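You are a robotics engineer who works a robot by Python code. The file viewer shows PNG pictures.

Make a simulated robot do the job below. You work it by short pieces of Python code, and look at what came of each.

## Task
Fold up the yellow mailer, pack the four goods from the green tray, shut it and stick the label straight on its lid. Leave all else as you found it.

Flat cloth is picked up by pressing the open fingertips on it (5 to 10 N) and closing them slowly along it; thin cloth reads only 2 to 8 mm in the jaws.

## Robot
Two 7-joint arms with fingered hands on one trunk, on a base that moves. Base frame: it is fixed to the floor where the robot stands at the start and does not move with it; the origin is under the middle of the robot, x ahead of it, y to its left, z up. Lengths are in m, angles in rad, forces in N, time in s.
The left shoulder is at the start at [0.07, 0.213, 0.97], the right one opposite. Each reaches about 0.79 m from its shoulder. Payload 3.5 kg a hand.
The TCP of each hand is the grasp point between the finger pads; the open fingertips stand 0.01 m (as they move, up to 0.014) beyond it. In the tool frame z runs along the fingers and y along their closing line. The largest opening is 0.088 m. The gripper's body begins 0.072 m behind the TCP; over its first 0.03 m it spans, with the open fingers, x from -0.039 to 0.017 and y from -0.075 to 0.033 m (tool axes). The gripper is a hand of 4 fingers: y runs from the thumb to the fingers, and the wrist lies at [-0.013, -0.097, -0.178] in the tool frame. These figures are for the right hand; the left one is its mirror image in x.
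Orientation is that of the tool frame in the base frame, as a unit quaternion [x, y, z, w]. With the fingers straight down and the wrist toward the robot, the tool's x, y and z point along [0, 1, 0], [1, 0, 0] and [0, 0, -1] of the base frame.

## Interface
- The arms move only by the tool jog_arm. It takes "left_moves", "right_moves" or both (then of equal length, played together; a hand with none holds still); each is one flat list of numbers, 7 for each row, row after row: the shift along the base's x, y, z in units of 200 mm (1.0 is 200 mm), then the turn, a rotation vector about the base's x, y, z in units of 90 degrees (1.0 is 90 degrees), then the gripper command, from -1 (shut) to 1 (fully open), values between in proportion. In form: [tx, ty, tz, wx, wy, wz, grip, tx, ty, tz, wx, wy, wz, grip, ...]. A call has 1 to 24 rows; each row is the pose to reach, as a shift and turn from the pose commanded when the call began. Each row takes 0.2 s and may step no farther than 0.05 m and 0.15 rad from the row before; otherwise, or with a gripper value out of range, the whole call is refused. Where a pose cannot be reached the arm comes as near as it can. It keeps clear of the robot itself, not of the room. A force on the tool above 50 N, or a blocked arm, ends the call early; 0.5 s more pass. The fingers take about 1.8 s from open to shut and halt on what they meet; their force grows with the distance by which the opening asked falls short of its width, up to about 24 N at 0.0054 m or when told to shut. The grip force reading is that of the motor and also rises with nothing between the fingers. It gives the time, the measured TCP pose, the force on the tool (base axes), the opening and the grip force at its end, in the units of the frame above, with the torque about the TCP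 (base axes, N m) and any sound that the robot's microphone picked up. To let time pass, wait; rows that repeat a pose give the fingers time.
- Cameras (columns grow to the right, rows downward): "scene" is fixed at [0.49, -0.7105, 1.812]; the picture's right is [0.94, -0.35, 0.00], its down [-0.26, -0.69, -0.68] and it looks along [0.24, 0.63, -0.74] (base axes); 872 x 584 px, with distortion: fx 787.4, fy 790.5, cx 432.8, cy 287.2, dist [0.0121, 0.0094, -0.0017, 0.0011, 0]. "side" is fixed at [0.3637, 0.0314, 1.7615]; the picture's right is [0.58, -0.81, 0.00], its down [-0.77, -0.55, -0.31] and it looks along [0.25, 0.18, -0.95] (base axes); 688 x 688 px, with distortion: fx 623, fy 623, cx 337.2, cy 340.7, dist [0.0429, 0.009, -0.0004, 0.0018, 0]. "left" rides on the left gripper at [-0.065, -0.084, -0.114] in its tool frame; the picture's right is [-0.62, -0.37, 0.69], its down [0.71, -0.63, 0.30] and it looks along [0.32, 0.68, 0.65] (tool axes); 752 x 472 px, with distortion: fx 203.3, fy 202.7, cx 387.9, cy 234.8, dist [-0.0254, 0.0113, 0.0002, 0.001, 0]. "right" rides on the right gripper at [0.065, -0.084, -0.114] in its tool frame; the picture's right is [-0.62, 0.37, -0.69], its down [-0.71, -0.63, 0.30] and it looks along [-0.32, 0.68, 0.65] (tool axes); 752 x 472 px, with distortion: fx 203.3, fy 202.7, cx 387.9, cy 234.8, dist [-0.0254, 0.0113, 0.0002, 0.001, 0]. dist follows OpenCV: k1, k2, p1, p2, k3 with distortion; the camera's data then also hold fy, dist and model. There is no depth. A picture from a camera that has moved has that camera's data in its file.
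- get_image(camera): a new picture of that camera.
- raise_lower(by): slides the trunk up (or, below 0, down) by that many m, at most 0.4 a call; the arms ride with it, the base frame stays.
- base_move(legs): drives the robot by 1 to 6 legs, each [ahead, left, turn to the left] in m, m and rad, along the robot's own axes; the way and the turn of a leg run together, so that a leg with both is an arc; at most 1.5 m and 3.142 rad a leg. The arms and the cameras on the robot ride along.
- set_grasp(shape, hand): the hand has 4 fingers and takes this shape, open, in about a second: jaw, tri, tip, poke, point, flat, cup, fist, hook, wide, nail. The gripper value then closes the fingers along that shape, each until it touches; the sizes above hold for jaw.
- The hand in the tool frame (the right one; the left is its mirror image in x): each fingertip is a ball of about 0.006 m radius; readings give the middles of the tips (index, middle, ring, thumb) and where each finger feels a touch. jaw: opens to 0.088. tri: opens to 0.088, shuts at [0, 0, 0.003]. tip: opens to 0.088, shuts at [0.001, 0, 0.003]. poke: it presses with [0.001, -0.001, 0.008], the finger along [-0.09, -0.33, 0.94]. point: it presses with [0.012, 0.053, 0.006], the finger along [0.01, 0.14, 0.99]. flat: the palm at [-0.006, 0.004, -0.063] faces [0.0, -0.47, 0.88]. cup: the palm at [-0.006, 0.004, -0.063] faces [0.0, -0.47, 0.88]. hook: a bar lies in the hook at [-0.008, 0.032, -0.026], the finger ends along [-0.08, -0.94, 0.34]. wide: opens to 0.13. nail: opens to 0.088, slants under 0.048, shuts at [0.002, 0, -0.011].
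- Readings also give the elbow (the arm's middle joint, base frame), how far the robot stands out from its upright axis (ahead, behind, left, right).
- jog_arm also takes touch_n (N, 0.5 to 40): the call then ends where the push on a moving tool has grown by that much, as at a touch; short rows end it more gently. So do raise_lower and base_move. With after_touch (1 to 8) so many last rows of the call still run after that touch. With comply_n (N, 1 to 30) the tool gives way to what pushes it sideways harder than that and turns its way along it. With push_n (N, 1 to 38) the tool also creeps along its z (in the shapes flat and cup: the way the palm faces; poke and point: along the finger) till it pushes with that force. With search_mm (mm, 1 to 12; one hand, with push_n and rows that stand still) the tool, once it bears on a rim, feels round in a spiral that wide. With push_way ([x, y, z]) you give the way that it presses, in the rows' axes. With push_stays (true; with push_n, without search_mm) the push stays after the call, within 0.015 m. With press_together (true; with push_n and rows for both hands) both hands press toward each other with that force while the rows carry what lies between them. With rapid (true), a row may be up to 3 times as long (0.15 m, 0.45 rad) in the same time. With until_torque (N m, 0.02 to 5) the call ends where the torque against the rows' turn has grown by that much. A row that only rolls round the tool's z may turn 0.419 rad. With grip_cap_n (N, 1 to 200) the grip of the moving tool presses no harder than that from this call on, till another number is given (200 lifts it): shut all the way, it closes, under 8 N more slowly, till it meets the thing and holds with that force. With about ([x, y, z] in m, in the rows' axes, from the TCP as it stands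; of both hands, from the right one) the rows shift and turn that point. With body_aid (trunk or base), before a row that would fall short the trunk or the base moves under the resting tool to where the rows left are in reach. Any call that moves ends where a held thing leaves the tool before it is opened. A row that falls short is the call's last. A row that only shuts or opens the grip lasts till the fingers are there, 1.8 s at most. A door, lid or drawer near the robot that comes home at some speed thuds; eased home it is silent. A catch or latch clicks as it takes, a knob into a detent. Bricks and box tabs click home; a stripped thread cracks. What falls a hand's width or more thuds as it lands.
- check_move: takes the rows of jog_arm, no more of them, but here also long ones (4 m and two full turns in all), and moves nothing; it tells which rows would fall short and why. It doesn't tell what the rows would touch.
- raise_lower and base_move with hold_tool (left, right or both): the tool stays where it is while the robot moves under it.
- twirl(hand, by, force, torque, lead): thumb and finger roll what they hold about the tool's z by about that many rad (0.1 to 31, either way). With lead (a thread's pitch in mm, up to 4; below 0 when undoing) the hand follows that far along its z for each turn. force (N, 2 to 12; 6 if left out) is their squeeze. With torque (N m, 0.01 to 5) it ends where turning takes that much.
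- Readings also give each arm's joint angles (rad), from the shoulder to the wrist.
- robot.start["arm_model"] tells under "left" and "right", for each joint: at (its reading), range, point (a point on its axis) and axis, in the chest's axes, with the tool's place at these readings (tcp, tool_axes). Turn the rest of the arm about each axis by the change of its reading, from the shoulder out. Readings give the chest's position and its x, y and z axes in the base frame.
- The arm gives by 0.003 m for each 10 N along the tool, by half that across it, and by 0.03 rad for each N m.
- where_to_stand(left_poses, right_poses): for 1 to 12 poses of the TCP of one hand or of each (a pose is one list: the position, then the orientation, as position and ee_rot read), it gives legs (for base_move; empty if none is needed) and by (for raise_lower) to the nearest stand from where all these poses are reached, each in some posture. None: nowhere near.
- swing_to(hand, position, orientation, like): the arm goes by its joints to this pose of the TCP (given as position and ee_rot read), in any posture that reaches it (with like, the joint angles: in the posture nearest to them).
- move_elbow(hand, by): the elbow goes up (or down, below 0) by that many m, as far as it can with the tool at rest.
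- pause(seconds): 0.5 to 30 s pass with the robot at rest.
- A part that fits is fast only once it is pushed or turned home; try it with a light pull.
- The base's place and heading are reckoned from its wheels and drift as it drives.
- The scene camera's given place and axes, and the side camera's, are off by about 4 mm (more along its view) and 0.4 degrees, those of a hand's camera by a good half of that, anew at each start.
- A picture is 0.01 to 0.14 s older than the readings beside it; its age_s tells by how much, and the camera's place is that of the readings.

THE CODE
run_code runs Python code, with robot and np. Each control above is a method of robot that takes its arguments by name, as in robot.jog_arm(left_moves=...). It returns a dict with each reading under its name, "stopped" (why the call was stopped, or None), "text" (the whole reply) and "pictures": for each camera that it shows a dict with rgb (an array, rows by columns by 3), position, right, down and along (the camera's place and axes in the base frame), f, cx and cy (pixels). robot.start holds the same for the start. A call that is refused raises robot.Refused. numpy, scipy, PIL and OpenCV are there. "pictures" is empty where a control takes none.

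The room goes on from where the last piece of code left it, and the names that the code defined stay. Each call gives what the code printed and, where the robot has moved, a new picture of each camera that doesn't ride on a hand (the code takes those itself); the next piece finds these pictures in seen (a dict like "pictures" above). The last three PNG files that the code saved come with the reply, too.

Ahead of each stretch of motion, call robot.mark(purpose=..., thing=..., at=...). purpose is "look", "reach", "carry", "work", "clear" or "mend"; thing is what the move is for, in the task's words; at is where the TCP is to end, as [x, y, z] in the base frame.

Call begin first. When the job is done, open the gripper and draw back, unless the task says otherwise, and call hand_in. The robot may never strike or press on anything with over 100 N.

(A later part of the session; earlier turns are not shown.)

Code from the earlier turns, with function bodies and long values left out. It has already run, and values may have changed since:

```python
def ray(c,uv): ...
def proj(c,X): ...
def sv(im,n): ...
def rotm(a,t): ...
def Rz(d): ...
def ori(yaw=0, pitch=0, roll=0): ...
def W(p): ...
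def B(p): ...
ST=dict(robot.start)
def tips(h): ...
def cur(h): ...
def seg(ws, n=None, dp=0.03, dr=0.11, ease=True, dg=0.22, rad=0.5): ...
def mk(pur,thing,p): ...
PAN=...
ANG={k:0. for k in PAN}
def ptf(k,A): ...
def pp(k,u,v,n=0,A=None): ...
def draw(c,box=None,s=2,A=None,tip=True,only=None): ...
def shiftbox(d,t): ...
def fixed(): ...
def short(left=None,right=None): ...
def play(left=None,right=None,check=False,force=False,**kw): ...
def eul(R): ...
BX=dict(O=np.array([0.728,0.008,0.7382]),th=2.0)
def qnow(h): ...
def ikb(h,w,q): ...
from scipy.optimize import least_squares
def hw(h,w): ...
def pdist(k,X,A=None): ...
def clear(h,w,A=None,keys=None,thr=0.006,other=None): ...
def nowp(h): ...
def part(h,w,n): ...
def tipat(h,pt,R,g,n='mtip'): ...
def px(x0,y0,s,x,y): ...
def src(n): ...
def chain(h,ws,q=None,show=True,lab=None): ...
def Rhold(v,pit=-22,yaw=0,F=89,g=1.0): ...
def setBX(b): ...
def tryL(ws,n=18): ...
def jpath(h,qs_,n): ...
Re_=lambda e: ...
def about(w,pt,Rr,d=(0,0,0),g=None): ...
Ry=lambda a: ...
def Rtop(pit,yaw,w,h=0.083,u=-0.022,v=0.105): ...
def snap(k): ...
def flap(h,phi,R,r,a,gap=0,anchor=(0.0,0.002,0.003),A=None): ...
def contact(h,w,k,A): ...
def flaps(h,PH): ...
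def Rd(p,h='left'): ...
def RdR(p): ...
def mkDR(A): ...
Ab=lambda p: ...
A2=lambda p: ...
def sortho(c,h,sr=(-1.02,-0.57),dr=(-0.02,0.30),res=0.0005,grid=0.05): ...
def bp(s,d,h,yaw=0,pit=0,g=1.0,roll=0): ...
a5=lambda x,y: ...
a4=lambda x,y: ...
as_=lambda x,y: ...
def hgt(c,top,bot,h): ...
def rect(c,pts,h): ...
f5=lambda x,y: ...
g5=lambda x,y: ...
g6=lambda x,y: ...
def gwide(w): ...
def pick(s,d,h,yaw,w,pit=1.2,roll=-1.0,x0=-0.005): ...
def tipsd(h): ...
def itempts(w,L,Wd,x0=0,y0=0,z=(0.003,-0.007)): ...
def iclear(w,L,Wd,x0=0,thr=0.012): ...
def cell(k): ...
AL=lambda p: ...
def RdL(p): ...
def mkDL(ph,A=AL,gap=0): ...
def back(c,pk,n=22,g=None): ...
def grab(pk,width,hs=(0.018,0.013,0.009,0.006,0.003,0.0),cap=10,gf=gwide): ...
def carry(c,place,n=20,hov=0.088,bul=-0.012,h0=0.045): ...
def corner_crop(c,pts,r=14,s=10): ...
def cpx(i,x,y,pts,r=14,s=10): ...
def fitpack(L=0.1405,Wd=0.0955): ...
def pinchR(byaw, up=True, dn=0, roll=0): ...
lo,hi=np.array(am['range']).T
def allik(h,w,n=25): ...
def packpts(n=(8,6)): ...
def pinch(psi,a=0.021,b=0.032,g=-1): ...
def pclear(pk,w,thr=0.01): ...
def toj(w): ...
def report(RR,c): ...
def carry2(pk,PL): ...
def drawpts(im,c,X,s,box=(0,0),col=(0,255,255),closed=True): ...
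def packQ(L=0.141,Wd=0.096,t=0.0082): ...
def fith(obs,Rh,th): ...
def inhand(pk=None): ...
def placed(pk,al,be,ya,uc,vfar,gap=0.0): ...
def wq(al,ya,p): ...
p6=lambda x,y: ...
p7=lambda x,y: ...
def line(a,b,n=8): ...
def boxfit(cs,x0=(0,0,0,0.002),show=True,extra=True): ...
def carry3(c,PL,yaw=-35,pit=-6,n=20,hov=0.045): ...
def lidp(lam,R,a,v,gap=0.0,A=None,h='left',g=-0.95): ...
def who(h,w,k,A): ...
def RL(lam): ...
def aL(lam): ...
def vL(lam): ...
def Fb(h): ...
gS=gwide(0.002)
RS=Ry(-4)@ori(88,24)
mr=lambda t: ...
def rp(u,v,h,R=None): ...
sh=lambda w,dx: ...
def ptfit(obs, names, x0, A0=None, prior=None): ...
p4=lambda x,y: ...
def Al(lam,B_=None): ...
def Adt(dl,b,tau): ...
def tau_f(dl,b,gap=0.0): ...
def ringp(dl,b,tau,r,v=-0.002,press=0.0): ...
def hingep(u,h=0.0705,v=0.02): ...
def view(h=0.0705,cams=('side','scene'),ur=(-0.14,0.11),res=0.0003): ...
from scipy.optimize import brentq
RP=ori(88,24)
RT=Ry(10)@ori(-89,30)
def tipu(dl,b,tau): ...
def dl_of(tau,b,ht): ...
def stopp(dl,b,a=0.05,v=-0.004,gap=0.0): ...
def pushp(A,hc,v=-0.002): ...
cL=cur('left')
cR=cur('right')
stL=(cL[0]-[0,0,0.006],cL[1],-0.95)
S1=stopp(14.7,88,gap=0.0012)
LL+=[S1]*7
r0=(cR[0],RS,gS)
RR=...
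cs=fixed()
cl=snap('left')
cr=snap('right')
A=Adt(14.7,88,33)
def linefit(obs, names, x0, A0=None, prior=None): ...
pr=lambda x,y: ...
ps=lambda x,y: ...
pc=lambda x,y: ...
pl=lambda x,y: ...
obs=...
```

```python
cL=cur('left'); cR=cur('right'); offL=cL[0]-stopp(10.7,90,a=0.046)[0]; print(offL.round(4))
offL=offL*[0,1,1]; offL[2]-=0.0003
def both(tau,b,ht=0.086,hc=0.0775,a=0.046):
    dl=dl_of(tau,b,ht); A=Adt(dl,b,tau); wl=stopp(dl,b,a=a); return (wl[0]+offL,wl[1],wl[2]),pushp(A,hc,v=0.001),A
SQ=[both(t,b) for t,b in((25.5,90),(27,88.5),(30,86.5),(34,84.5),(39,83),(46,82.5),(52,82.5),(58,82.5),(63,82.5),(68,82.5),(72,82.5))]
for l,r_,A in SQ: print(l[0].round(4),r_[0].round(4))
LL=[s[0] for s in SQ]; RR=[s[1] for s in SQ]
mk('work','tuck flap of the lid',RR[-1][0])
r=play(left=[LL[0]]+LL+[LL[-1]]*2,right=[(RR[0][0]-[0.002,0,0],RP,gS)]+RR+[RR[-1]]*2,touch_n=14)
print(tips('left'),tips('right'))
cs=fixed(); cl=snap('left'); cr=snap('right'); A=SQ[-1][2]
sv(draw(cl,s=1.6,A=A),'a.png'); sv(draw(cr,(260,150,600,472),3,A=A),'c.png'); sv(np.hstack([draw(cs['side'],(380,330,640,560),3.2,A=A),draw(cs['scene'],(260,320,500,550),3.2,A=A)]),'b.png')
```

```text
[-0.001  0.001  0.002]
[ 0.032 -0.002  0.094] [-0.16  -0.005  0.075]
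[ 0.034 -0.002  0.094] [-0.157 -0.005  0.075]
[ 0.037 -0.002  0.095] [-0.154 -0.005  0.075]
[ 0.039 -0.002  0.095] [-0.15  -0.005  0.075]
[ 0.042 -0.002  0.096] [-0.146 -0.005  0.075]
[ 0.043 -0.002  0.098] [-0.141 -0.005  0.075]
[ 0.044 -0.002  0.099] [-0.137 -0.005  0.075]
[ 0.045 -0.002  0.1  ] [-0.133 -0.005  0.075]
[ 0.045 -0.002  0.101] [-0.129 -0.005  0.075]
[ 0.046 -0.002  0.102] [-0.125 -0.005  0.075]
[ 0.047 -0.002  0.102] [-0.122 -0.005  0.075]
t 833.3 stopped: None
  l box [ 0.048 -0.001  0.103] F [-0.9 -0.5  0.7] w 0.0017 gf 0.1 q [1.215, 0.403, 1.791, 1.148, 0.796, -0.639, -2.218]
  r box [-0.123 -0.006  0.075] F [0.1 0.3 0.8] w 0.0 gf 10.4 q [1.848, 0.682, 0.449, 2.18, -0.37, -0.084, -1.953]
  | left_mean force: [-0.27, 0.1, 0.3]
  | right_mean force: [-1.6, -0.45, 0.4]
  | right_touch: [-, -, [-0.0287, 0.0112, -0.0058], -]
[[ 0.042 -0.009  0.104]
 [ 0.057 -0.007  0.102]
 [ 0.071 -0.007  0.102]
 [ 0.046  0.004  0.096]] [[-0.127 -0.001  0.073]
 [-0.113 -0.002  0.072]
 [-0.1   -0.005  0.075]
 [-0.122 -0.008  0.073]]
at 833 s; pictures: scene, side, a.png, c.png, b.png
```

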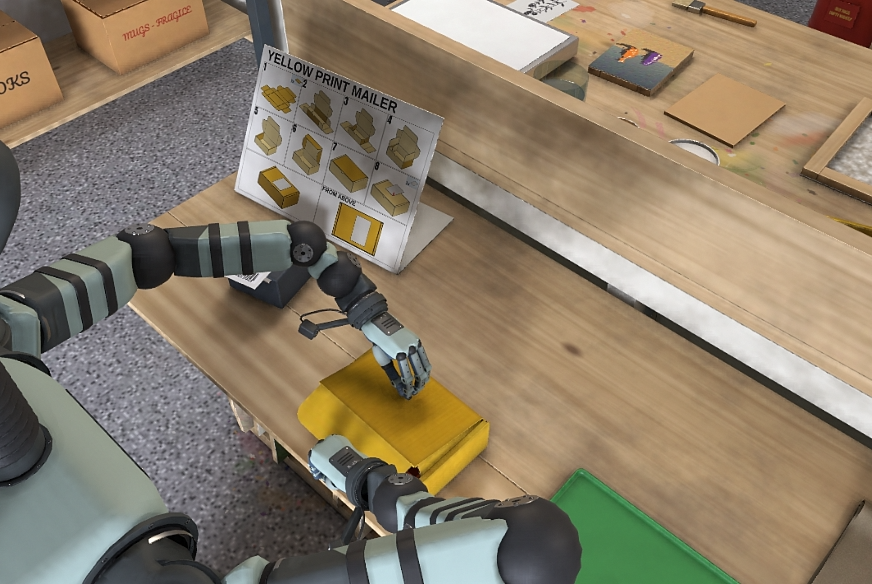

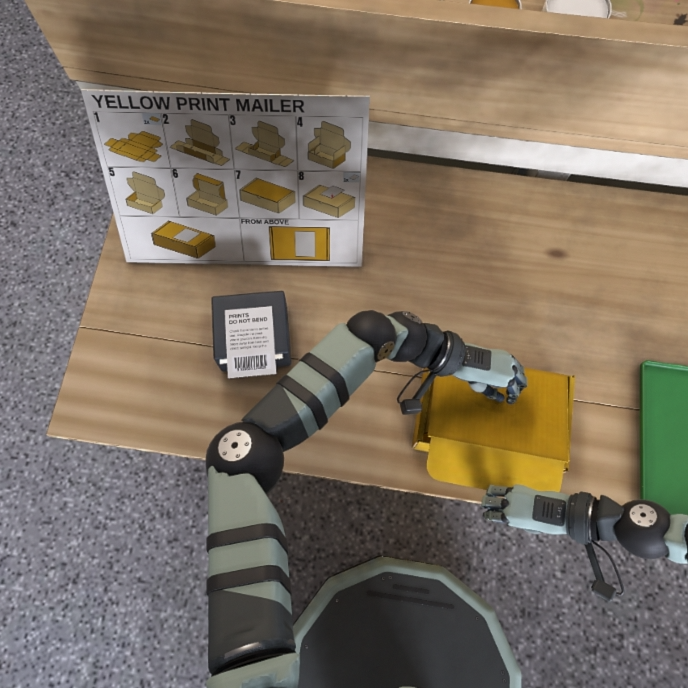

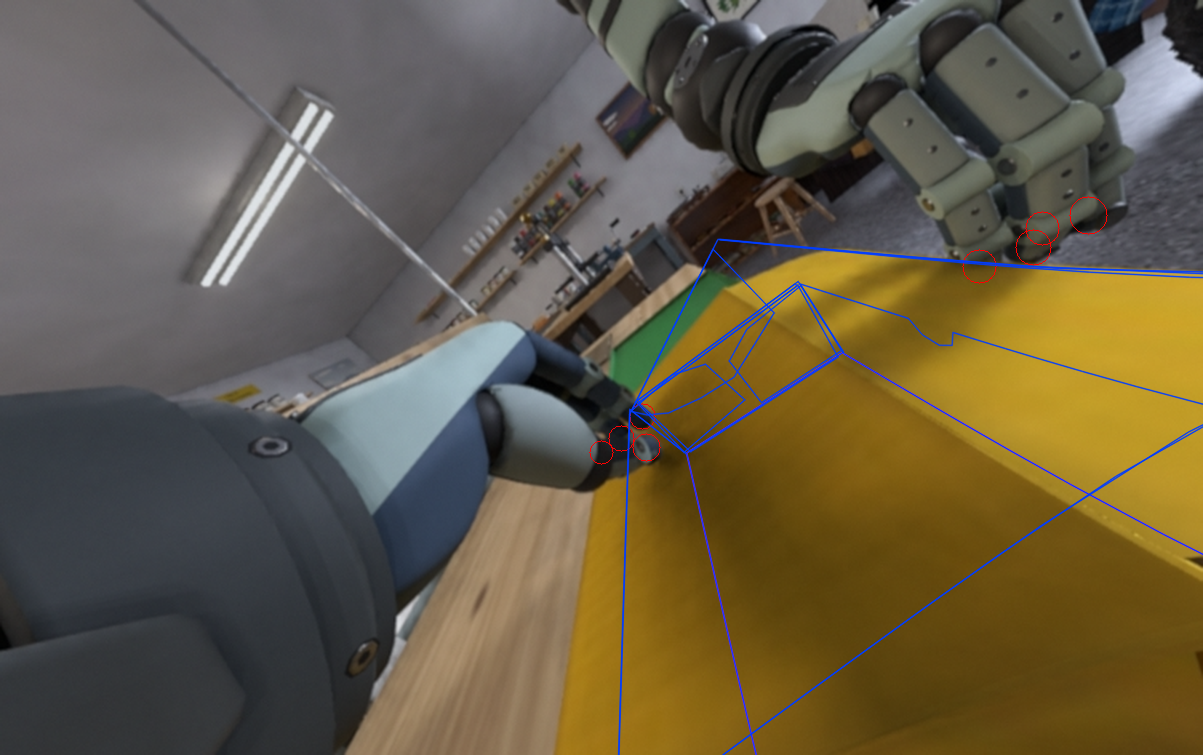

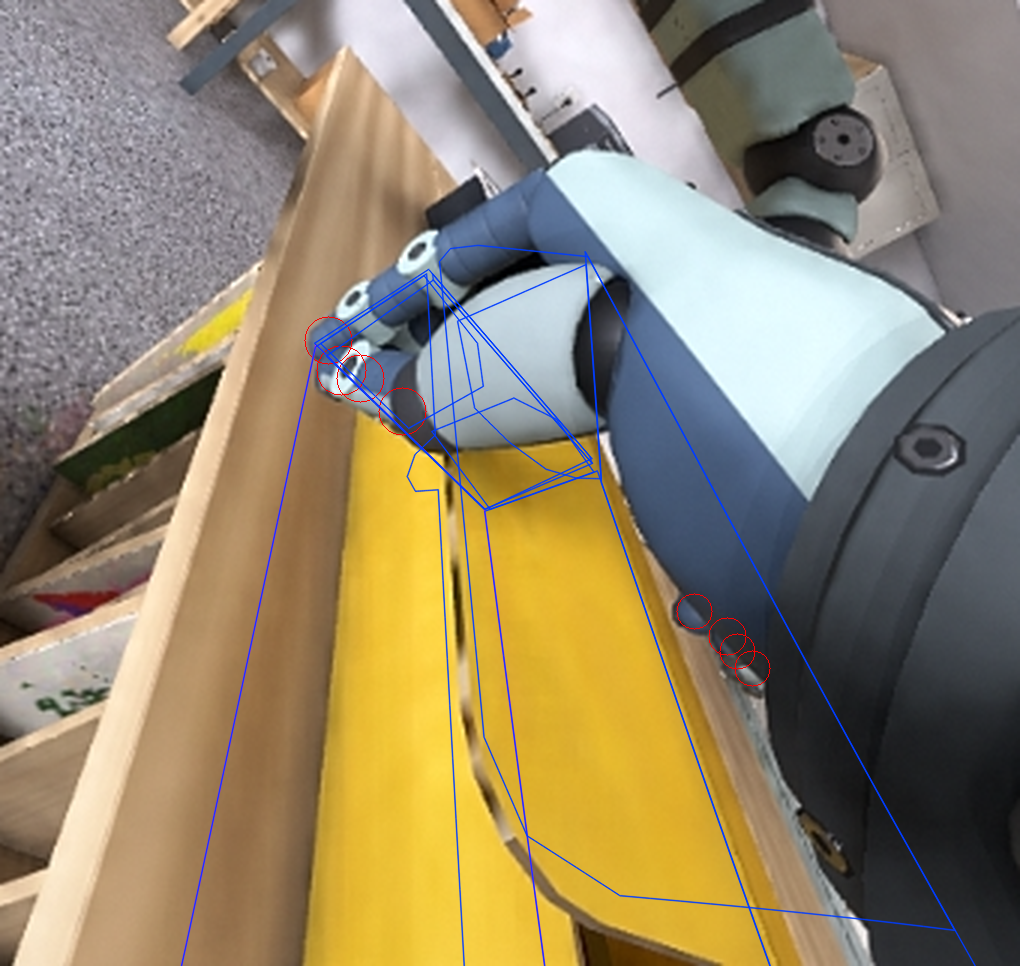

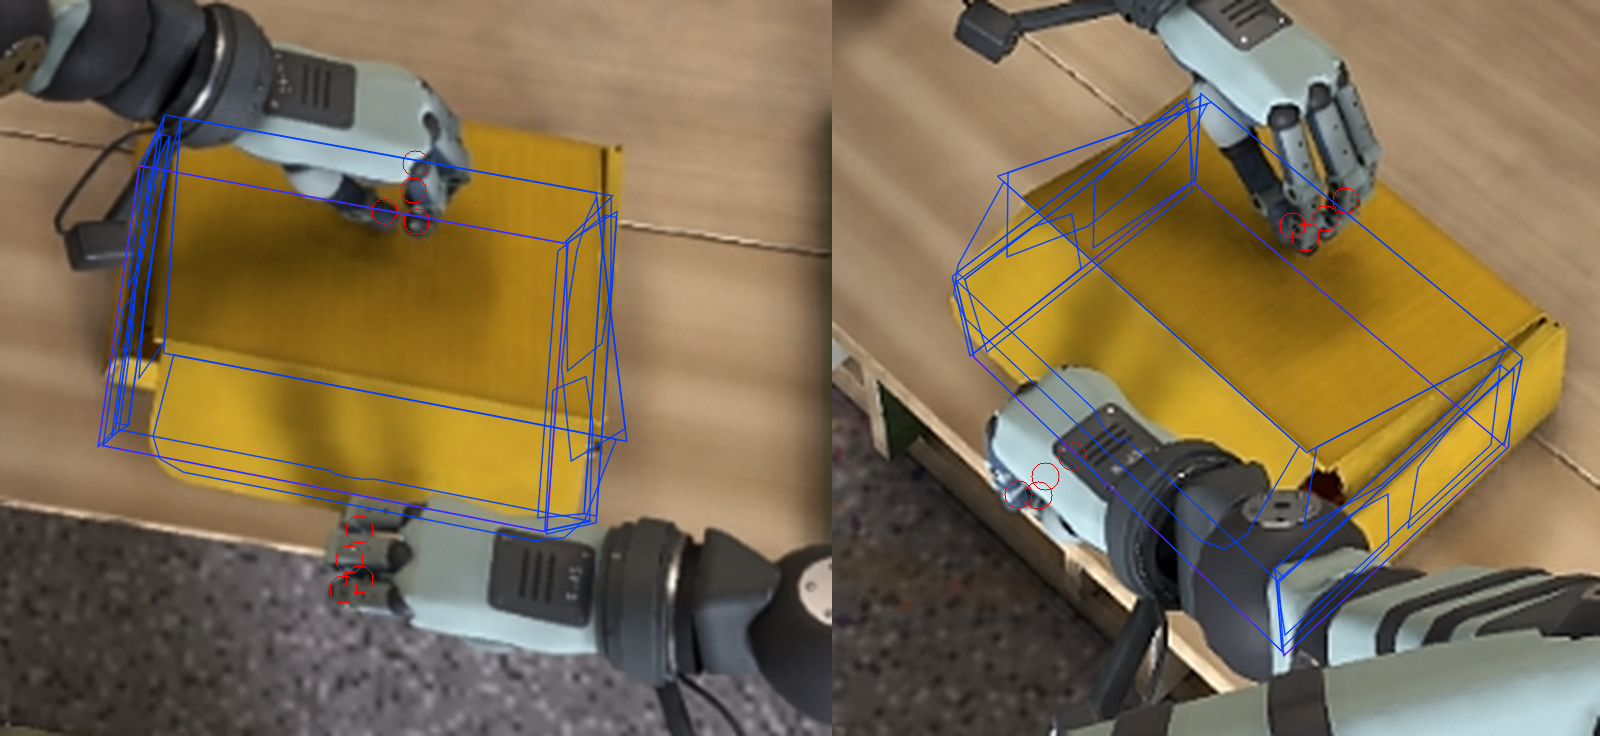

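```python
sv(view(ur=(-0.11,0.13)),'a.png')
obs=[(cs['side'],lambda A:[0.0745,-0.114,0.0705],ps(622,146)),(cs['side'],lambda A:[-0.076,0.114,0.001],ps(105,383)),(cs['scene'],lambda A:[0.0745,-0.114,0.0705],pc(1565,322)),(cs['scene'],lambda A:[0.0745,-0.114,0.001],pc(1557,398))]
d=ptfit(obs,['x','y','yaw'],[30,0,0])
print('shoulders',[B(np.array(ST['chest position'])+np.array(ST['chest axes']).T@np.array(robot.start['arm_model'][h]['point'][1])) for h in('left','right')])
```

```text
{'x': 34.1, 'y': 0.8, 'yaw': 0.7} [-0.  -1.  -0.5  0.2 -0.1  0.   0.1  1. ]
shoulders [array([-0.403,  0.232,  0.375]), array([-0.387, -0.193,  0.375])]
at 833 s; pictures: a.png
```

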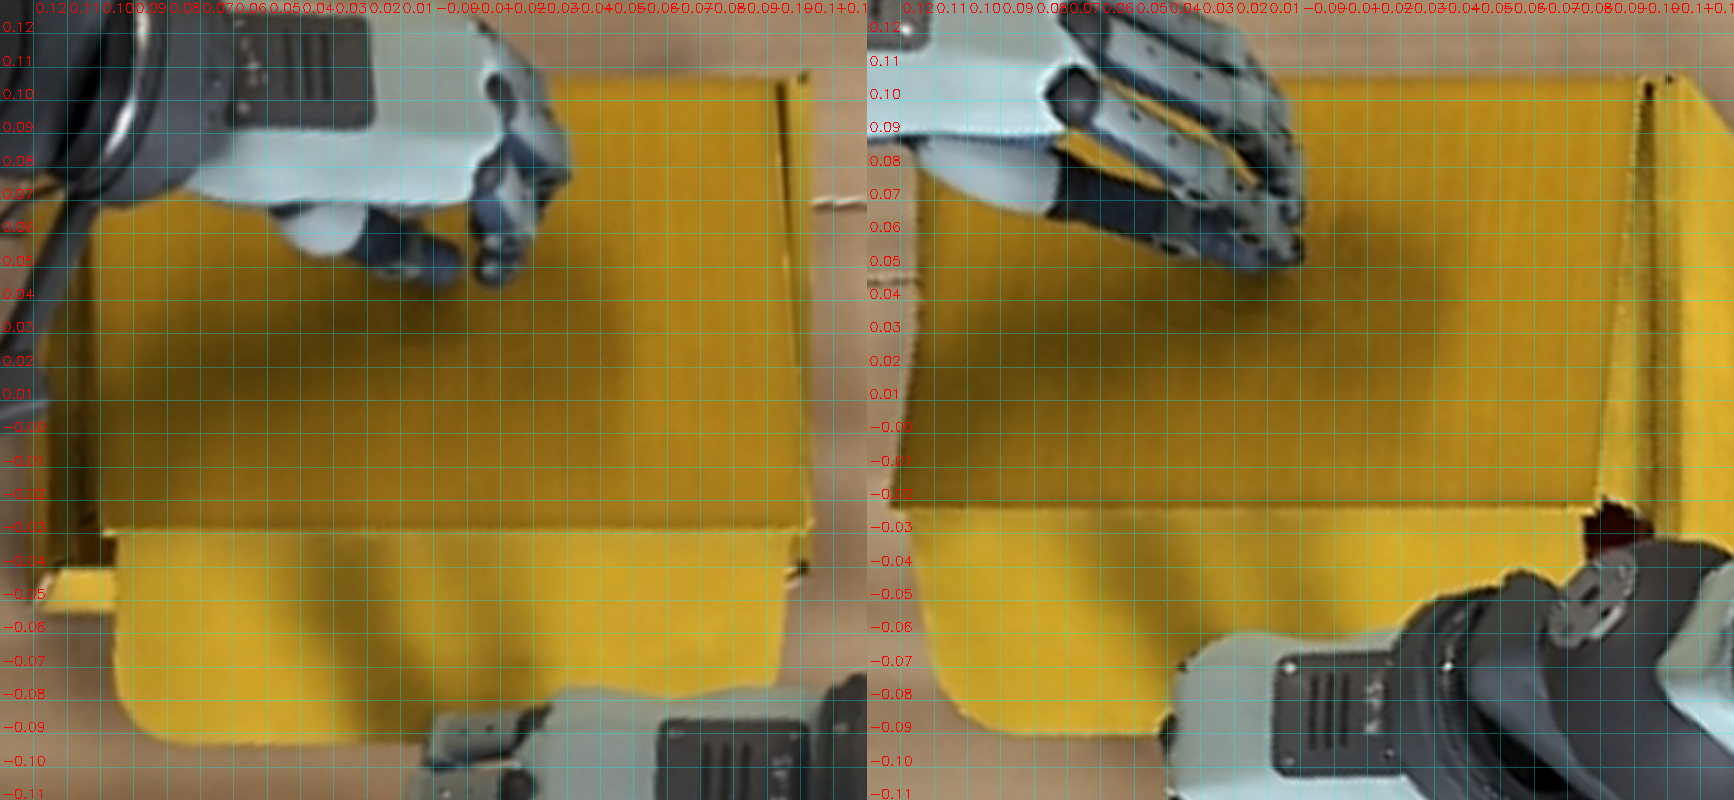

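```python
for n in ['shiftbox','play','seg','rp','pushp','stopp','lidp','Adt','tipu','dl_of','fixed','draw','view','room','clear','pp','pdist','touch','who','chain','allik','ikb','mk','ori']:
    try:
        src(n)
    except Exception as e:
        print(n,'ERR',e)
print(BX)
```

```text
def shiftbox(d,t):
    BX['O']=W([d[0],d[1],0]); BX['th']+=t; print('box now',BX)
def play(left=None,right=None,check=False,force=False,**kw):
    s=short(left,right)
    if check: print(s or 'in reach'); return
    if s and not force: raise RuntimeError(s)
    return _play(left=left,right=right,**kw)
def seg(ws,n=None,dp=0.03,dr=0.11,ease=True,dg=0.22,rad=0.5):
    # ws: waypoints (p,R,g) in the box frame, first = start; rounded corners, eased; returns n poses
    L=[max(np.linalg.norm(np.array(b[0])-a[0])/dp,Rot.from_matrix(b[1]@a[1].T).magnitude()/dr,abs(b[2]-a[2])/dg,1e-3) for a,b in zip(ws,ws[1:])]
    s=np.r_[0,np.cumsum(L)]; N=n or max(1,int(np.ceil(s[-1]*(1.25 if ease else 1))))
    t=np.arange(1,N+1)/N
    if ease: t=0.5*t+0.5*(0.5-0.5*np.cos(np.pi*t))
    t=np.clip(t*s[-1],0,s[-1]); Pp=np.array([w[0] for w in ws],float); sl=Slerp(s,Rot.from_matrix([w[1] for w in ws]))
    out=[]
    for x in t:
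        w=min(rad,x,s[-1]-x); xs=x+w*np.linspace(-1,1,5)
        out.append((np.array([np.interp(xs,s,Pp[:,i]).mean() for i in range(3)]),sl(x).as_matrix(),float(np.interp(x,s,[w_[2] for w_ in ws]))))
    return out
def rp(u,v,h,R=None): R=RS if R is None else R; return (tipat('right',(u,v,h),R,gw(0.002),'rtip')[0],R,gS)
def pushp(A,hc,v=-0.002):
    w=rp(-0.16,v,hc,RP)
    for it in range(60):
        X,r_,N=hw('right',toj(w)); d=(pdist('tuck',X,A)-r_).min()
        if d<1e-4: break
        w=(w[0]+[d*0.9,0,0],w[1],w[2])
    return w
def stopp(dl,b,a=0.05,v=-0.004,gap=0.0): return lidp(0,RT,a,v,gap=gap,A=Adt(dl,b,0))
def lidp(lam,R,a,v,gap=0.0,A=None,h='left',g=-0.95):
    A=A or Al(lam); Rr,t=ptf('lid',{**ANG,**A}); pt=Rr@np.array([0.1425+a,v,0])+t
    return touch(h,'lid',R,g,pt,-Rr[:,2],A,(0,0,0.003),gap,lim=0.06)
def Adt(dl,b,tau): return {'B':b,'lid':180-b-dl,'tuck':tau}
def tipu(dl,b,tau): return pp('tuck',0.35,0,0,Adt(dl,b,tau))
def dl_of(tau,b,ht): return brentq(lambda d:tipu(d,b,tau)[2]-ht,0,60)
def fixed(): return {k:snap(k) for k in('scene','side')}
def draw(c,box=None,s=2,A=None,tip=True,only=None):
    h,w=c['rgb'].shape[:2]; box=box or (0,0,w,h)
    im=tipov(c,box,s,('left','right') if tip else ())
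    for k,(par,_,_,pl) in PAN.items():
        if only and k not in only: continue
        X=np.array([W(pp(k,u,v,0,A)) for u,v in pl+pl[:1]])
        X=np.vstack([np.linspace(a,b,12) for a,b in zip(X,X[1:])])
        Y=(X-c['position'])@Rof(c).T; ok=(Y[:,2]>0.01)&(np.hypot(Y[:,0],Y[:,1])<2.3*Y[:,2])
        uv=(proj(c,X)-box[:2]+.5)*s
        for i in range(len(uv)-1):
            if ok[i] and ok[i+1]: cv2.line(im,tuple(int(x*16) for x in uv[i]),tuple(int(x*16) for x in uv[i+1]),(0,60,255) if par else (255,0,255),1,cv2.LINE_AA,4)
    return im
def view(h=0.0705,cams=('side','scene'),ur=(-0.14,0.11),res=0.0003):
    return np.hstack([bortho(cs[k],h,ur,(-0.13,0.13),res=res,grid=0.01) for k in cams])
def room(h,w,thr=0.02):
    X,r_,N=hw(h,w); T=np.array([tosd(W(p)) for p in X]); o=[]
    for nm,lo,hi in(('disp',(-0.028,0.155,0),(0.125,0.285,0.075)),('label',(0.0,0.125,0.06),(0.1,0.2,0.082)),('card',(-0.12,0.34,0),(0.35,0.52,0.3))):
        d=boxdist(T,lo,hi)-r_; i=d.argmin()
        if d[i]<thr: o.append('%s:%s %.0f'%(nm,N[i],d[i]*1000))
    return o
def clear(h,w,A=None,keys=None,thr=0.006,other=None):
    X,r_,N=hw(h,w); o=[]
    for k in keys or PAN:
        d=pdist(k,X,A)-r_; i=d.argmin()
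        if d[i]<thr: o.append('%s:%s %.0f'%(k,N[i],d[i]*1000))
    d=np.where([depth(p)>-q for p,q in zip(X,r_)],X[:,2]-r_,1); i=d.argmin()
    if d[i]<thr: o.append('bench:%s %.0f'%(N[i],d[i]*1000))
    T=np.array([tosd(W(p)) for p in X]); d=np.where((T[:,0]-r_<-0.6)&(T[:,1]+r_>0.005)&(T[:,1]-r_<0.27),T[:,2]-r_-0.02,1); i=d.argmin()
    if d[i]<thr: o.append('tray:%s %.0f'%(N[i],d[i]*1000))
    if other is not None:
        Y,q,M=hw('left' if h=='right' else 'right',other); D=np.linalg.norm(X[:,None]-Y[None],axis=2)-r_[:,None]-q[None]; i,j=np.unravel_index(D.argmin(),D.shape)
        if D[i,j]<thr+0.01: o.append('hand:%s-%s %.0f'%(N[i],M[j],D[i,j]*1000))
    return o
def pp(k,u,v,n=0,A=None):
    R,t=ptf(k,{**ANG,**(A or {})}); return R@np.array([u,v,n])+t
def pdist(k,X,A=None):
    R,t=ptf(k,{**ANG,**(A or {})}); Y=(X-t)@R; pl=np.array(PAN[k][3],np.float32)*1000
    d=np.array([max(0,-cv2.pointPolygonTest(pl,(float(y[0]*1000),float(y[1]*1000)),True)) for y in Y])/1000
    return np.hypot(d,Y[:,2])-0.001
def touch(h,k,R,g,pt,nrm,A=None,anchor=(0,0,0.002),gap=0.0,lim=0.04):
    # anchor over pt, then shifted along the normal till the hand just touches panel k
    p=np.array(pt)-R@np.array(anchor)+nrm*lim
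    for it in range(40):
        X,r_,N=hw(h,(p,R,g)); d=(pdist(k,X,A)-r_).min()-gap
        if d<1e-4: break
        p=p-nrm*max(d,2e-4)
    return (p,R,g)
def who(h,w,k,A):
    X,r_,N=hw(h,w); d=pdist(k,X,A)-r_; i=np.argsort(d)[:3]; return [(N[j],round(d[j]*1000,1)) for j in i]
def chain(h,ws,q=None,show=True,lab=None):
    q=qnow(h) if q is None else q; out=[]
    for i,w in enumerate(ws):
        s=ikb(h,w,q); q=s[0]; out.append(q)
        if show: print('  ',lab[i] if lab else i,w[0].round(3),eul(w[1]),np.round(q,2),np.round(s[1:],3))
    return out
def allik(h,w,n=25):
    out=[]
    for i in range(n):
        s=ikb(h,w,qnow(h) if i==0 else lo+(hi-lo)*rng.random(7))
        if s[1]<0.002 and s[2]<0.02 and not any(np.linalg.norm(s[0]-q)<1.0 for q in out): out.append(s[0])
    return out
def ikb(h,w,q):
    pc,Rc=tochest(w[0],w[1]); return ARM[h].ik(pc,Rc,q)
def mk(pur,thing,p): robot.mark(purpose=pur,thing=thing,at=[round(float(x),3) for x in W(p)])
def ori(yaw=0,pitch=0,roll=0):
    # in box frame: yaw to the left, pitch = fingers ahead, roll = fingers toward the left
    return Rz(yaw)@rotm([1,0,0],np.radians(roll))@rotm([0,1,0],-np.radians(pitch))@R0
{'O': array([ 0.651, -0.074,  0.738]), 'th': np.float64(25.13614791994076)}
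at 833 s; pictures: none, as the robot has not moved
```

```python
shiftbox((0.034,0.0008),0.2)
cs=fixed()
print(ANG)
for h in('left','right'):
    w=cur(h); print(h,w[0].round(4),eul(w[1]),w[2],np.round(qnow(h),2)); n=nowp(h); print('  now',n[0].round(4))
A=Adt(13,91,29)
from PIL import Image
def crop_around(c,p,r):
    uv=proj(c,np.array([W(p)]))[0]; h,w=c['rgb'].shape[:2]
    return (int(max(0,uv[0]-r)),int(max(0,uv[1]-r)),int(min(w,uv[0]+r)),int(min(h,uv[1]+r)))
i1=draw(cs['scene'],crop_around(cs['scene'],(-0.03,0,0.05),150),3,A=A)
i2=draw(cs['side'],crop_around(cs['side'],(-0.03,0,0.05),150),3,A=A)
Image.fromarray(i1).save('a.png'); Image.fromarray(i2).save('b.png')
src('cur'); src('nowp'); src('_play'); src('short')
```

```text
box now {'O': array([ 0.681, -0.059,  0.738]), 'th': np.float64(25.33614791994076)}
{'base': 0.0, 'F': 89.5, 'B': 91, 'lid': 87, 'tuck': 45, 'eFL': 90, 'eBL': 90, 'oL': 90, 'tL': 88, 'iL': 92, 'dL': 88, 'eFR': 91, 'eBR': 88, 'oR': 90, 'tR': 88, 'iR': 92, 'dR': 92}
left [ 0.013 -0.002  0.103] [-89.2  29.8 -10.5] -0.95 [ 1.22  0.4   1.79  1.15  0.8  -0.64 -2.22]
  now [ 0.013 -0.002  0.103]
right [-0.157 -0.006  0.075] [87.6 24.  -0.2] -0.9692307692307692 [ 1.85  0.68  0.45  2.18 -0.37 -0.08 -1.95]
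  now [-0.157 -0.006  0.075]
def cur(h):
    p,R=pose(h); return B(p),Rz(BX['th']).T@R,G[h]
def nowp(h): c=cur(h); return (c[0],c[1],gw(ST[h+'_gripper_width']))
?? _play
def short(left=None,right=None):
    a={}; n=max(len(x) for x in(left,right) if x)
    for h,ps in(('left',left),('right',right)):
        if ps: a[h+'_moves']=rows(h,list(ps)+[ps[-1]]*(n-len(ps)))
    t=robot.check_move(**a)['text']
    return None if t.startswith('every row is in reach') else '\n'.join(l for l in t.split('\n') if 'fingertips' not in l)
at 833 s; pictures: a.png, b.png
```

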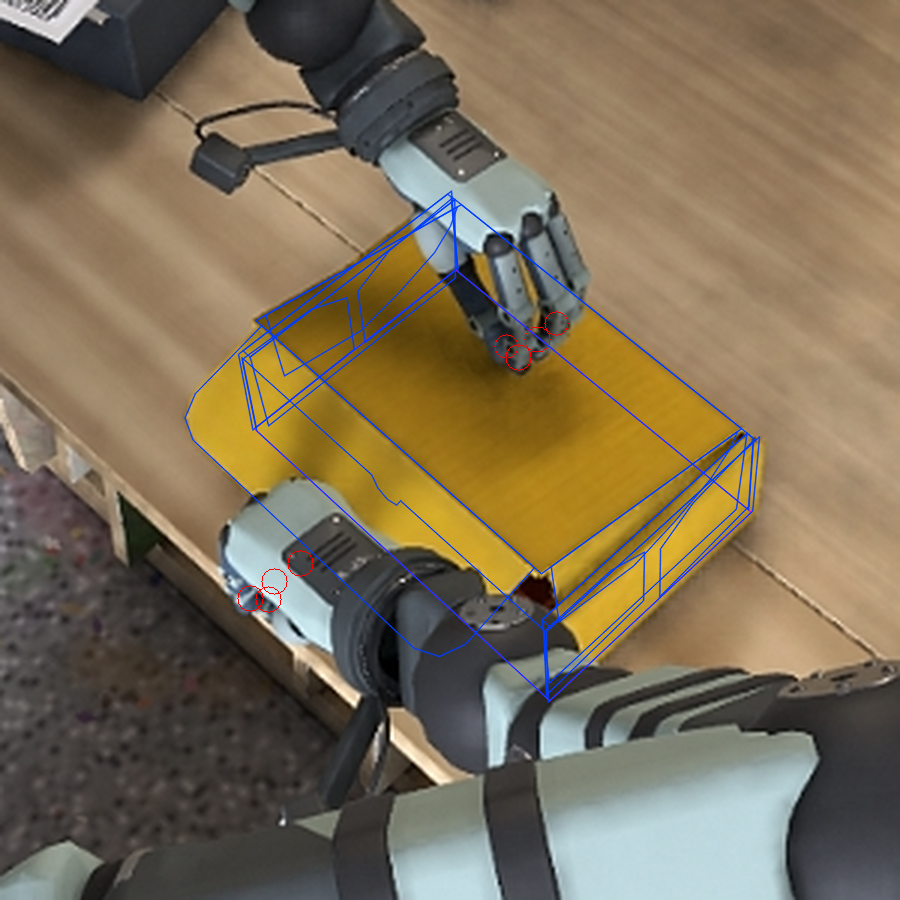

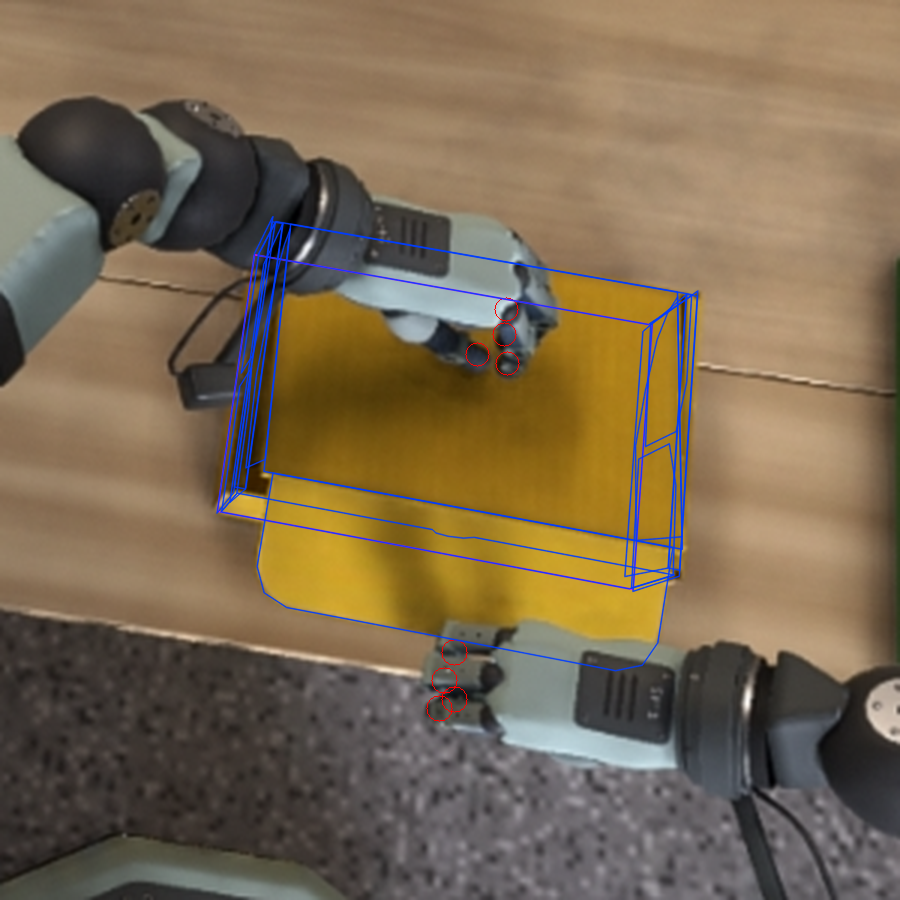

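```python
src('tipat'); src('hw'); src('tips'); src('gw'); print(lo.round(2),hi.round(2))
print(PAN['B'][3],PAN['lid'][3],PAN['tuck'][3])
X,r_,N=hw('left',(np.zeros(3),np.eye(3),1.0))
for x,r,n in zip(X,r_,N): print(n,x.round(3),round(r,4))
```

```text
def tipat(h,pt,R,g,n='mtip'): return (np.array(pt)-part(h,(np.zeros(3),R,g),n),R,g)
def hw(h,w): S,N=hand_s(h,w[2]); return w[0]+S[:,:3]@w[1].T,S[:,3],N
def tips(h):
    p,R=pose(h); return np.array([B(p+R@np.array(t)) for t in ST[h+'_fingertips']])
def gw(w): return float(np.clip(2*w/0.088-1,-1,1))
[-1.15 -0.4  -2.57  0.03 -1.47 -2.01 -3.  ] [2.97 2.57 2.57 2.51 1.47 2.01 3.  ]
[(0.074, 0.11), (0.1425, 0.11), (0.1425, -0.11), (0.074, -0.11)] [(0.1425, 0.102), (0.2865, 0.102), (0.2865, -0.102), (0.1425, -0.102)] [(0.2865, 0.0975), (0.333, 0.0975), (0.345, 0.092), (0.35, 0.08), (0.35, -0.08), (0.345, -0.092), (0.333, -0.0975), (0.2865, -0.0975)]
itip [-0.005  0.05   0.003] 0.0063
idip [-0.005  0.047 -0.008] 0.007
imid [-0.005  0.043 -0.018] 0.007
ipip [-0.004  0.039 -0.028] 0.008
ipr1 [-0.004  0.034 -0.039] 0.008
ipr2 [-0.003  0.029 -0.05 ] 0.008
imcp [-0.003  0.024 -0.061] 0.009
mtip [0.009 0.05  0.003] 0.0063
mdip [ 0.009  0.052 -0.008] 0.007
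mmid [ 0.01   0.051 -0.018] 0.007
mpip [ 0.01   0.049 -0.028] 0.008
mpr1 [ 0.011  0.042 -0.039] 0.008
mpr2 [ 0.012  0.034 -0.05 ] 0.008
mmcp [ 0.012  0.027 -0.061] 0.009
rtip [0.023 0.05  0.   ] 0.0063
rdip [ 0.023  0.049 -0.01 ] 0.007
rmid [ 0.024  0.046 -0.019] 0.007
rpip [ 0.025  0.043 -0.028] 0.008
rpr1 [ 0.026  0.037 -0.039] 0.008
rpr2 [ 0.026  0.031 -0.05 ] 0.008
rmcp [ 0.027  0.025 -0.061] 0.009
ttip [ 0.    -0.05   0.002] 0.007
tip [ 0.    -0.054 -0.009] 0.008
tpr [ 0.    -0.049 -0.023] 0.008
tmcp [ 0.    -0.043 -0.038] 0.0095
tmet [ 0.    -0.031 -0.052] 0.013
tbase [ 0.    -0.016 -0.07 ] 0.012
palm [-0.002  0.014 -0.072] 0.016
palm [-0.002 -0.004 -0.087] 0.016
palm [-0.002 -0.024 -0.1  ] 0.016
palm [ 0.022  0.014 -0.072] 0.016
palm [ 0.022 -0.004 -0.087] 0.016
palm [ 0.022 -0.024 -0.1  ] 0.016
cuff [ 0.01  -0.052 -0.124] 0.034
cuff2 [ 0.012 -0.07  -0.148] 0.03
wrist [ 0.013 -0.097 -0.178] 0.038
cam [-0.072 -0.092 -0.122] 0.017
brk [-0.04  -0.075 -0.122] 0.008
at 833 s; pictures: none, as the robot has not moved
```

```python
def blk(yaw,pitch,hf=0.045,Bang=83,g=1.0,v=0.0,roll=0,gap=0.0,which=('itip','mtip','rtip')):
    R=Ry(-pitch)@ori(yaw,0,roll) if False else rotm([0,1,0],-np.radians(pitch))@ori(yaw,0,roll)
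    w=tipat('left',(0.13,v,hf),R,g,'mtip')
    A={'B':Bang}
    for it in range(60):
        X,r_,N=hw('left',w); m=[i for i,n in enumerate(N) if n[0] in 'imr' ]
        d=(pdist('B',X[m],A)-r_[m]).min()-gap
        if d<1e-4: break
        w=(w[0]-[d*0.9,0,0],w[1],w[2])
    return w
def dl_thumb(w,b=83):
    # lid opening at which the lid meets the hand
    for d in np.arange(-3,70,0.25):
        X,r_,N=hw('left',w); dd=pdist('lid',X,Adt(d,b,0))-r_
        m=[i for i,n in enumerate(N) if not(n[0] in 'imr' and n[1:] in('tip','dip'))]
        i=m[int(np.argmin(dd[m]))]
        if dd[i]<0: 
            Rr,t=ptf('lid',{**ANG,**Adt(d,b,0)}); y=(X[i]-t)@Rr
            return d,N[i],round(y[0]-0.1425,3),round(y[1],3)
    return None
for yaw in(0,-20,-35):
  for hf in(0.04,0.05,0.058):
    for pitch in(-50,-40,-30,-20,-10):
        w=blk(yaw,pitch,hf)
        s=ikb('left',w,qnow('left'))
        print(yaw,hf,pitch,w[0].round(3),dl_thumb(w),who('left',w,'B',{'B':83})[:2],np.round(s[0],2),np.round(s[1:],3))
```

```text
at64(0.085), np.float64(-0.009)) [('itip', np.float64(0.1)), ('mtip', np.float64(0.1))] [ 1.73 -0.4   0.31  0.62  0.44 -1.12  0.03] [0.013 0.029]
0 0.05 -30 [ 0.046 -0.009  0.078] (np.float64(16.5), 'ttip', np.float64(0.087), np.float64(-0.009)) [('itip', np.float64(0.1)), ('mtip', np.float64(0.1))] [ 1.76 -0.35  0.68  0.76  0.88 -0.66 -0.28] [0. 0.]
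0 0.05 -20 [ 0.043 -0.009  0.07 ] (np.float64(5.5), 'ttip', np.float64(0.089), np.float64(-0.009)) [('imid', np.float64(0.0)), ('idip', np.float64(0.6))] [ 1.68 -0.16  1.14  0.98  1.13 -0.06 -0.41] [0. 0.]
0 0.05 -10 [ 0.044 -0.009  0.062] (np.float64(-3.0), 'ttip', np.float64(0.088), np.float64(-0.009)) [('imid', np.float64(0.0)), ('idip', np.float64(2.6))] [ 1.63 -0.06  1.24  1.2   1.12  0.27 -0.34] [0. 0.]
0 0.058 -50 [ 0.059 -0.009  0.098] (np.float64(44.0), 'ttip', np.float64(0.088), np.float64(-0.009)) [('itip', np.float64(0.1)), ('mtip', np.float64(0.1))] [ 1.45 -0.4   0.02  0.06 -0.14 -1.59  0.5 ] [0.027 0.024]
0 0.058 -40 [ 0.052 -0.009  0.092] (np.float64(32.75), 'ttip', np.float64(0.089), np.float64(-0.009)) [('itip', np.float64(0.1)), ('mtip', np.float64(0.1))] [ 1.76 -0.4   0.28  0.64  0.37 -1.14  0.09] [0.012 0.029]
0 0.058 -30 [ 0.047 -0.009  0.086] (np.float64(21.5), 'ttip', np.float64(0.09), np.float64(-0.009)) [('itip', np.float64(0.1)), ('mtip', np.float64(0.1))] [ 1.78 -0.35  0.68  0.77  0.88 -0.68 -0.27] [0. 0.]
0 0.058 -20 [ 0.043 -0.009  0.078] (np.float64(10.75), 'ttip', np.float64(0.09), np.float64(-0.009)) [('idip', np.float64(0.0)), ('itip', np.float64(0.6))] [ 1.71 -0.16  1.12  1.    1.12 -0.09 -0.39] [0. 0.]
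0 0.058 -10 [ 0.042 -0.009  0.07 ] (np.float64(-0.25), 'ttip', np.float64(0.09), np.float64(-0.009)) [('idip', np.float64(0.0)), ('rdip', np.float64(2.4))] [ 1.67 -0.06  1.21  1.23  1.11  0.24 -0.3 ] [0. 0.]
-20 0.04 -50 [0.06  0.009 0.08 ] (np.float64(34.25), 'ttip', np.float64(0.071), np.float64(0.026)) [('itip', np.float64(0.0)), ('mtip', np.float64(3.6))] [ 1.4  -0.34  0.23  0.03  0.01 -1.54  0.01] [0.023 0.019]
-20 0.04 -40 [0.054 0.009 0.074] (np.float64(21.5), 'ttip', np.float64(0.074), np.float64(0.026)) [('itip', np.float64(0.0)), ('idip', np.float64(3.4))] [ 1.67 -0.29  0.39  0.59  0.29 -1.08 -0.24] [0. 0.]
-20 0.04 -30 [0.049 0.009 0.068] (np.float64(9.5), 'ttip', np.float64(0.078), np.float64(0.026)) [('itip', np.float64(0.0)), ('idip', np.float64(1.5))] [ 1.66 -0.13  1.    0.79  0.94 -0.5  -0.8 ] [0. 0.]
-20 0.04 -20 [0.047 0.009 0.06 ] (np.float64(-1.75), 'ttip', np.float64(0.08), np.float64(0.026)) [('imid', np.float64(0.1)), ('ipip', np.float64(0.3))] [ 1.62  0.04  1.23  1.09  0.97 -0.07 -0.81] [0. 0.]
-20 0.04 -10 [0.05  0.009 0.052] (np.float64(-3.0), 'tip', np.float64(0.08), np.float64(0.027)) [('ipip', np.float64(0.0)), ('imid', np.float64(2.4))] [ 1.54  0.14  1.34  1.28  0.94  0.25 -0.83] [0. 0.]
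-20 0.05 -50 [0.061 0.009 0.09 ] (np.float64(40.75), 'ttip', np.float64(0.077), np.float64(0.026)) [('itip', np.float64(0.0)), ('mtip', np.float64(3.5))] [ 1.41 -0.34  0.23  0.03  0.01 -1.55  0.02] [0.022 0.018]
-20 0.05 -40 [0.055 0.009 0.084] (np.float64(28.75), 'ttip', np.float64(0.078), np.float64(0.026)) [('itip', np.float64(0.0)), ('idip', np.float64(3.4))] [ 1.7  -0.28  0.4   0.6   0.3  -1.1  -0.25] [0. 0.]
-20 0.05 -30 [0.05  0.009 0.078] (np.float64(16.75), 'ttip', np.float64(0.08), np.float64(0.026)) [('itip', np.float64(0.0)), ('idip', np.float64(1.5))] [ 1.69 -0.13  0.99  0.8   0.94 -0.53 -0.78] [0. 0.]
-20 0.05 -20 [0.047 0.009 0.07 ] (np.float64(5.25), 'ttip', np.float64(0.082), np.float64(0.026)) [('idip', np.float64(0.0)), ('itip', np.float64(0.6))] [ 1.65  0.04  1.22  1.11  0.97 -0.09 -0.78] [0. 0.]
-20 0.05 -10 [0.048 0.009 0.062] (np.float64(-3.0), 'ttip', np.float64(0.082), np.float64(0.026)) [('imid', np.float64(0.0)), ('idip', np.float64(1.7))] [ 1.58  0.15  1.32  1.32  0.95  0.24 -0.79] [0. 0.]
-20 0.058 -50 [0.062 0.009 0.098] (np.float64(45.5), 'ttip', np.float64(0.083), np.float64(0.026)) [('itip', np.float64(0.0)), ('mtip', np.float64(3.5))] [ 1.43 -0.34  0.23  0.03  0.01 -1.57  0.02] [0.022 0.018]
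-20 0.058 -40 [0.056 0.009 0.092] (np.float64(34.0), 'ttip', np.float64(0.082), np.float64(0.026)) [('itip', np.float64(0.0)), ('idip', np.float64(4.0))] [ 1.71 -0.28  0.4   0.61  0.31 -1.11 -0.25] [0. 0.]
-20 0.058 -30 [0.051 0.009 0.086] (np.float64(22.5), 'ttip', np.float64(0.083), np.float64(0.026)) [('itip', np.float64(0.0)), ('idip', np.float64(2.1))] [ 1.71 -0.13  0.98  0.81  0.94 -0.54 -0.77] [0. 0.]
-20 0.058 -20 [0.047 0.009 0.078] (np.float64(10.75), 'ttip', np.float64(0.083), np.float64(0.026)) [('itip', np.float64(0.0)), ('idip', np.float64(0.1))] [ 1.67  0.04  1.21  1.12  0.97 -0.11 -0.77] [0. 0.]
-20 0.058 -10 [0.047 0.009 0.07 ] (np.float64(-0.5), 'ttip', np.float64(0.083), np.float64(0.026)) [('idip', np.float64(0.0)), ('itip', np.float64(2.2))] [ 1.61  0.15  1.3   1.33  0.95  0.22 -0.76] [0. 0.]
-35 0.04 -50 [0.065 0.021 0.077] (np.float64(32.75), 'ttip', np.float64(0.059), np.float64(0.05)) [('itip', np.float64(0.0)), ('idip', np.float64(5.4))] [ 1.38 -0.27  0.38  0.03  0.   -1.55 -0.26] [0.03  0.025]
-35 0.04 -40 [0.06  0.021 0.072] (np.float64(19.5), 'ttip', np.float64(0.062), np.float64(0.05)) [('itip', np.float64(0.0)), ('idip', np.float64(3.7))] [ 1.58 -0.21  0.4   0.46  0.06 -1.19 -0.34] [0. 0.]
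-35 0.04 -30 [0.055 0.021 0.066] (np.float64(7.0), 'ttip', np.float64(0.065), np.float64(0.05)) [('itip', np.float64(0.0)), ('idip', np.float64(1.8))] [ 1.64 -0.07  0.95  0.76  0.79 -0.67 -1.01] [0. 0.]
-35 0.04 -20 [0.053 0.021 0.059] (np.float64(-3.0), 'ttip', np.float64(0.069), np.float64(0.05)) [('imid', np.float64(0.0)), ('idip', np.float64(0.9))] [ 1.59  0.11  1.25  1.05  0.88 -0.21 -1.12] [0. 0.]
-35 0.04 -10 [0.056 0.021 0.051] (np.float64(-3.0), 'tip', np.float64(0.069), np.float64(0.052)) [('ipip', np.float64(0.0)), ('imid', np.float64(1.6))] [ 1.52  0.22  1.34  1.26  0.83  0.09 -1.15] [0. 0.]
-35 0.05 -50 [0.066 0.021 0.087] (np.float64(40.75), 'ttip', np.float64(0.066), np.float64(0.05)) [('itip', np.float64(0.0)), ('idip', np.float64(5.4))] [ 1.4  -0.27  0.38  0.03  0.   -1.57 -0.25] [0.029 0.025]
-35 0.05 -40 [0.061 0.021 0.082] (np.float64(28.25), 'ttip', np.float64(0.066), np.float64(0.05)) [('itip', np.float64(0.0)), ('idip', np.float64(3.7))] [ 1.61 -0.2   0.41  0.48  0.08 -1.2  -0.35] [0. 0.]
-35 0.05 -30 [0.056 0.021 0.076] (np.float64(15.75), 'ttip', np.float64(0.067), np.float64(0.05)) [('itip', np.float64(0.0)), ('idip', np.float64(1.8))] [ 1.66 -0.07  0.94  0.76  0.8  -0.69 -1.  ] [0. 0.]
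-35 0.05 -20 [0.053 0.021 0.069] (np.float64(3.5), 'ttip', np.float64(0.069), np.float64(0.05)) [('idip', np.float64(0.0)), ('itip', np.float64(0.3))] [ 1.61  0.12  1.24  1.06  0.89 -0.23 -1.1 ] [0. 0.]
-35 0.05 -10 [0.054 0.021 0.061] (np.float64(-3.0), 'ttip', np.float64(0.07), np.float64(0.05)) [('imid', np.float64(0.0)), ('idip', np.float64(0.8))] [ 1.55  0.23  1.33  1.29  0.84  0.08 -1.13] [0. 0.]
-35 0.058 -50 [0.067 0.021 0.095] (np.float64(46.25), 'ttip', np.float64(0.071), np.float64(0.05)) [('itip', np.float64(0.0)), ('mtip', np.float64(5.9))] [ 1.41 -0.27  0.39  0.03  0.   -1.58 -0.24] [0.028 0.024]
-35 0.058 -40 [0.062 0.021 0.09 ] (np.float64(34.25), 'ttip', np.float64(0.07), np.float64(0.05)) [('itip', np.float64(0.0)), ('idip', np.float64(4.9))] [ 1.63 -0.2   0.42  0.49  0.09 -1.2  -0.36] [0. 0.]
-35 0.058 -30 [0.057 0.021 0.084] (np.float64(22.25), 'ttip', np.float64(0.07), np.float64(0.05)) [('itip', np.float64(0.0)), ('idip', np.float64(3.0))] [ 1.68 -0.07  0.94  0.77  0.8  -0.7  -0.99] [0. 0.]
-35 0.058 -20 [0.054 0.021 0.077] (np.float64(10.0), 'ttip', np.float64(0.07), np.float64(0.05)) [('itip', np.float64(0.0)), ('idip', np.float64(0.8))] [ 1.63  0.12  1.23  1.07  0.89 -0.24 -1.09] [0. 0.]
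-35 0.058 -10 [0.053 0.021 0.069] (np.float64(-2.0), 'ttip', np.float64(0.07), np.float64(0.05)) [('idip', np.float64(0.0)), ('itip', np.float64(1.8))] [ 1.57  0.23  1.33  1.3   0.84  0.07 -1.11] [0. 0.]
at 833 s; pictures: none, as the robot has not moved
```

```python
A0=Adt(13,91,29)
c0=cur('left')
for yaw,pitch,hf in((-25,-37,0.056),(-25,-39,0.057),(-20,-38,0.057),(-30,-39,0.057)):
    w=blk(yaw,pitch,hf,Bang=91,v=-0.01,gap=0.002); s=ikb('left',w,qnow('left'))
    print(yaw,pitch,hf,w[0].round(3),dl_thumb(w,91),who('left',w,'B',{'B':91})[:2],part('left',w,'itip').round(3),np.round(s[0],2),np.round(s[1:],3))
for ht in(0.086,0.082,0.078):
    for ut in(-0.066,-0.064):
        tau=brentq(lambda t:tipu(dl_of(t,91,ht),91,t)[0]-ut,60,130); print(ht,ut,round(tau,1),round(dl_of(tau,91,ht),1))
print(tips('right').round(4))
X,r_,N=hw('right',toj(cur('right')))
for x,r,n in zip(X,r_,N):
    if n[0]=='r' or n=='mtip' or n=='ttip': print(n,x.round(4),r)
print(tipu(13,91,29))
```

```text
-25 -37 0.056 [0.05  0.003 0.088] (np.float64(30.25), 'ttip', np.float64(0.075), np.float64(0.024)) [('itip', np.float64(2.0)), ('idip', np.float64(6.4))] [ 0.082 -0.023  0.06 ] [ 1.73 -0.23  0.62  0.69  0.56 -0.95 -0.54] [0. 0.]
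-25 -39 0.057 [0.051 0.003 0.09 ] (np.float64(33.25), 'ttip', np.float64(0.076), np.float64(0.024)) [('itip', np.float64(2.0)), ('mtip', np.float64(6.6))] [ 0.082 -0.023  0.061] [ 1.72 -0.25  0.52  0.65  0.42 -1.04 -0.42] [0. 0.]
-20 -38 0.057 [ 0.048 -0.001  0.09 ] (np.float64(32.0), 'ttip', np.float64(0.079), np.float64(0.016)) [('itip', np.float64(2.0)), ('mtip', np.float64(5.8))] [ 0.082 -0.023  0.06 ] [ 1.74 -0.27  0.54  0.68  0.52 -0.99 -0.4 ] [0. 0.]
-30 -39 0.057 [0.052 0.007 0.089] (np.float64(33.25), 'ttip', np.float64(0.072), np.float64(0.032)) [('itip', np.float64(2.0)), ('idip', np.float64(6.9))] [ 0.082 -0.022  0.061] [ 1.7  -0.22  0.53  0.63  0.37 -1.07 -0.48] [0. 0.]
0.086 -0.066 106.6 32.6
0.086 -0.064 108.4 32.8
0.082 -0.066 107.0 31.0
0.082 -0.064 108.8 31.2
0.078 -0.066 107.3 29.4
0.078 -0.064 109.1 29.6
[[-0.161 -0.001  0.073]
 [-0.147 -0.003  0.072]
 [-0.134 -0.005  0.075]
 [-0.156 -0.008  0.073]]
mtip [-0.147  0.001  0.075] 0.0063
rtip [-0.133 -0.001  0.077] 0.0063
rdip [-0.133  0.005  0.088] 0.007
rmid [-0.132  0.007  0.098] 0.007
rpip [-0.131  0.009  0.108] 0.008
rpr1 [-0.131  0.003  0.119] 0.008
rpr2 [-0.13  -0.003  0.13 ] 0.008
rmcp [-0.13  -0.009  0.141] 0.009
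ttip [-0.157 -0.012  0.07 ] 0.007
[-0.129  0.     0.084]
at 833 s; pictures: none, as the robot has not moved
```

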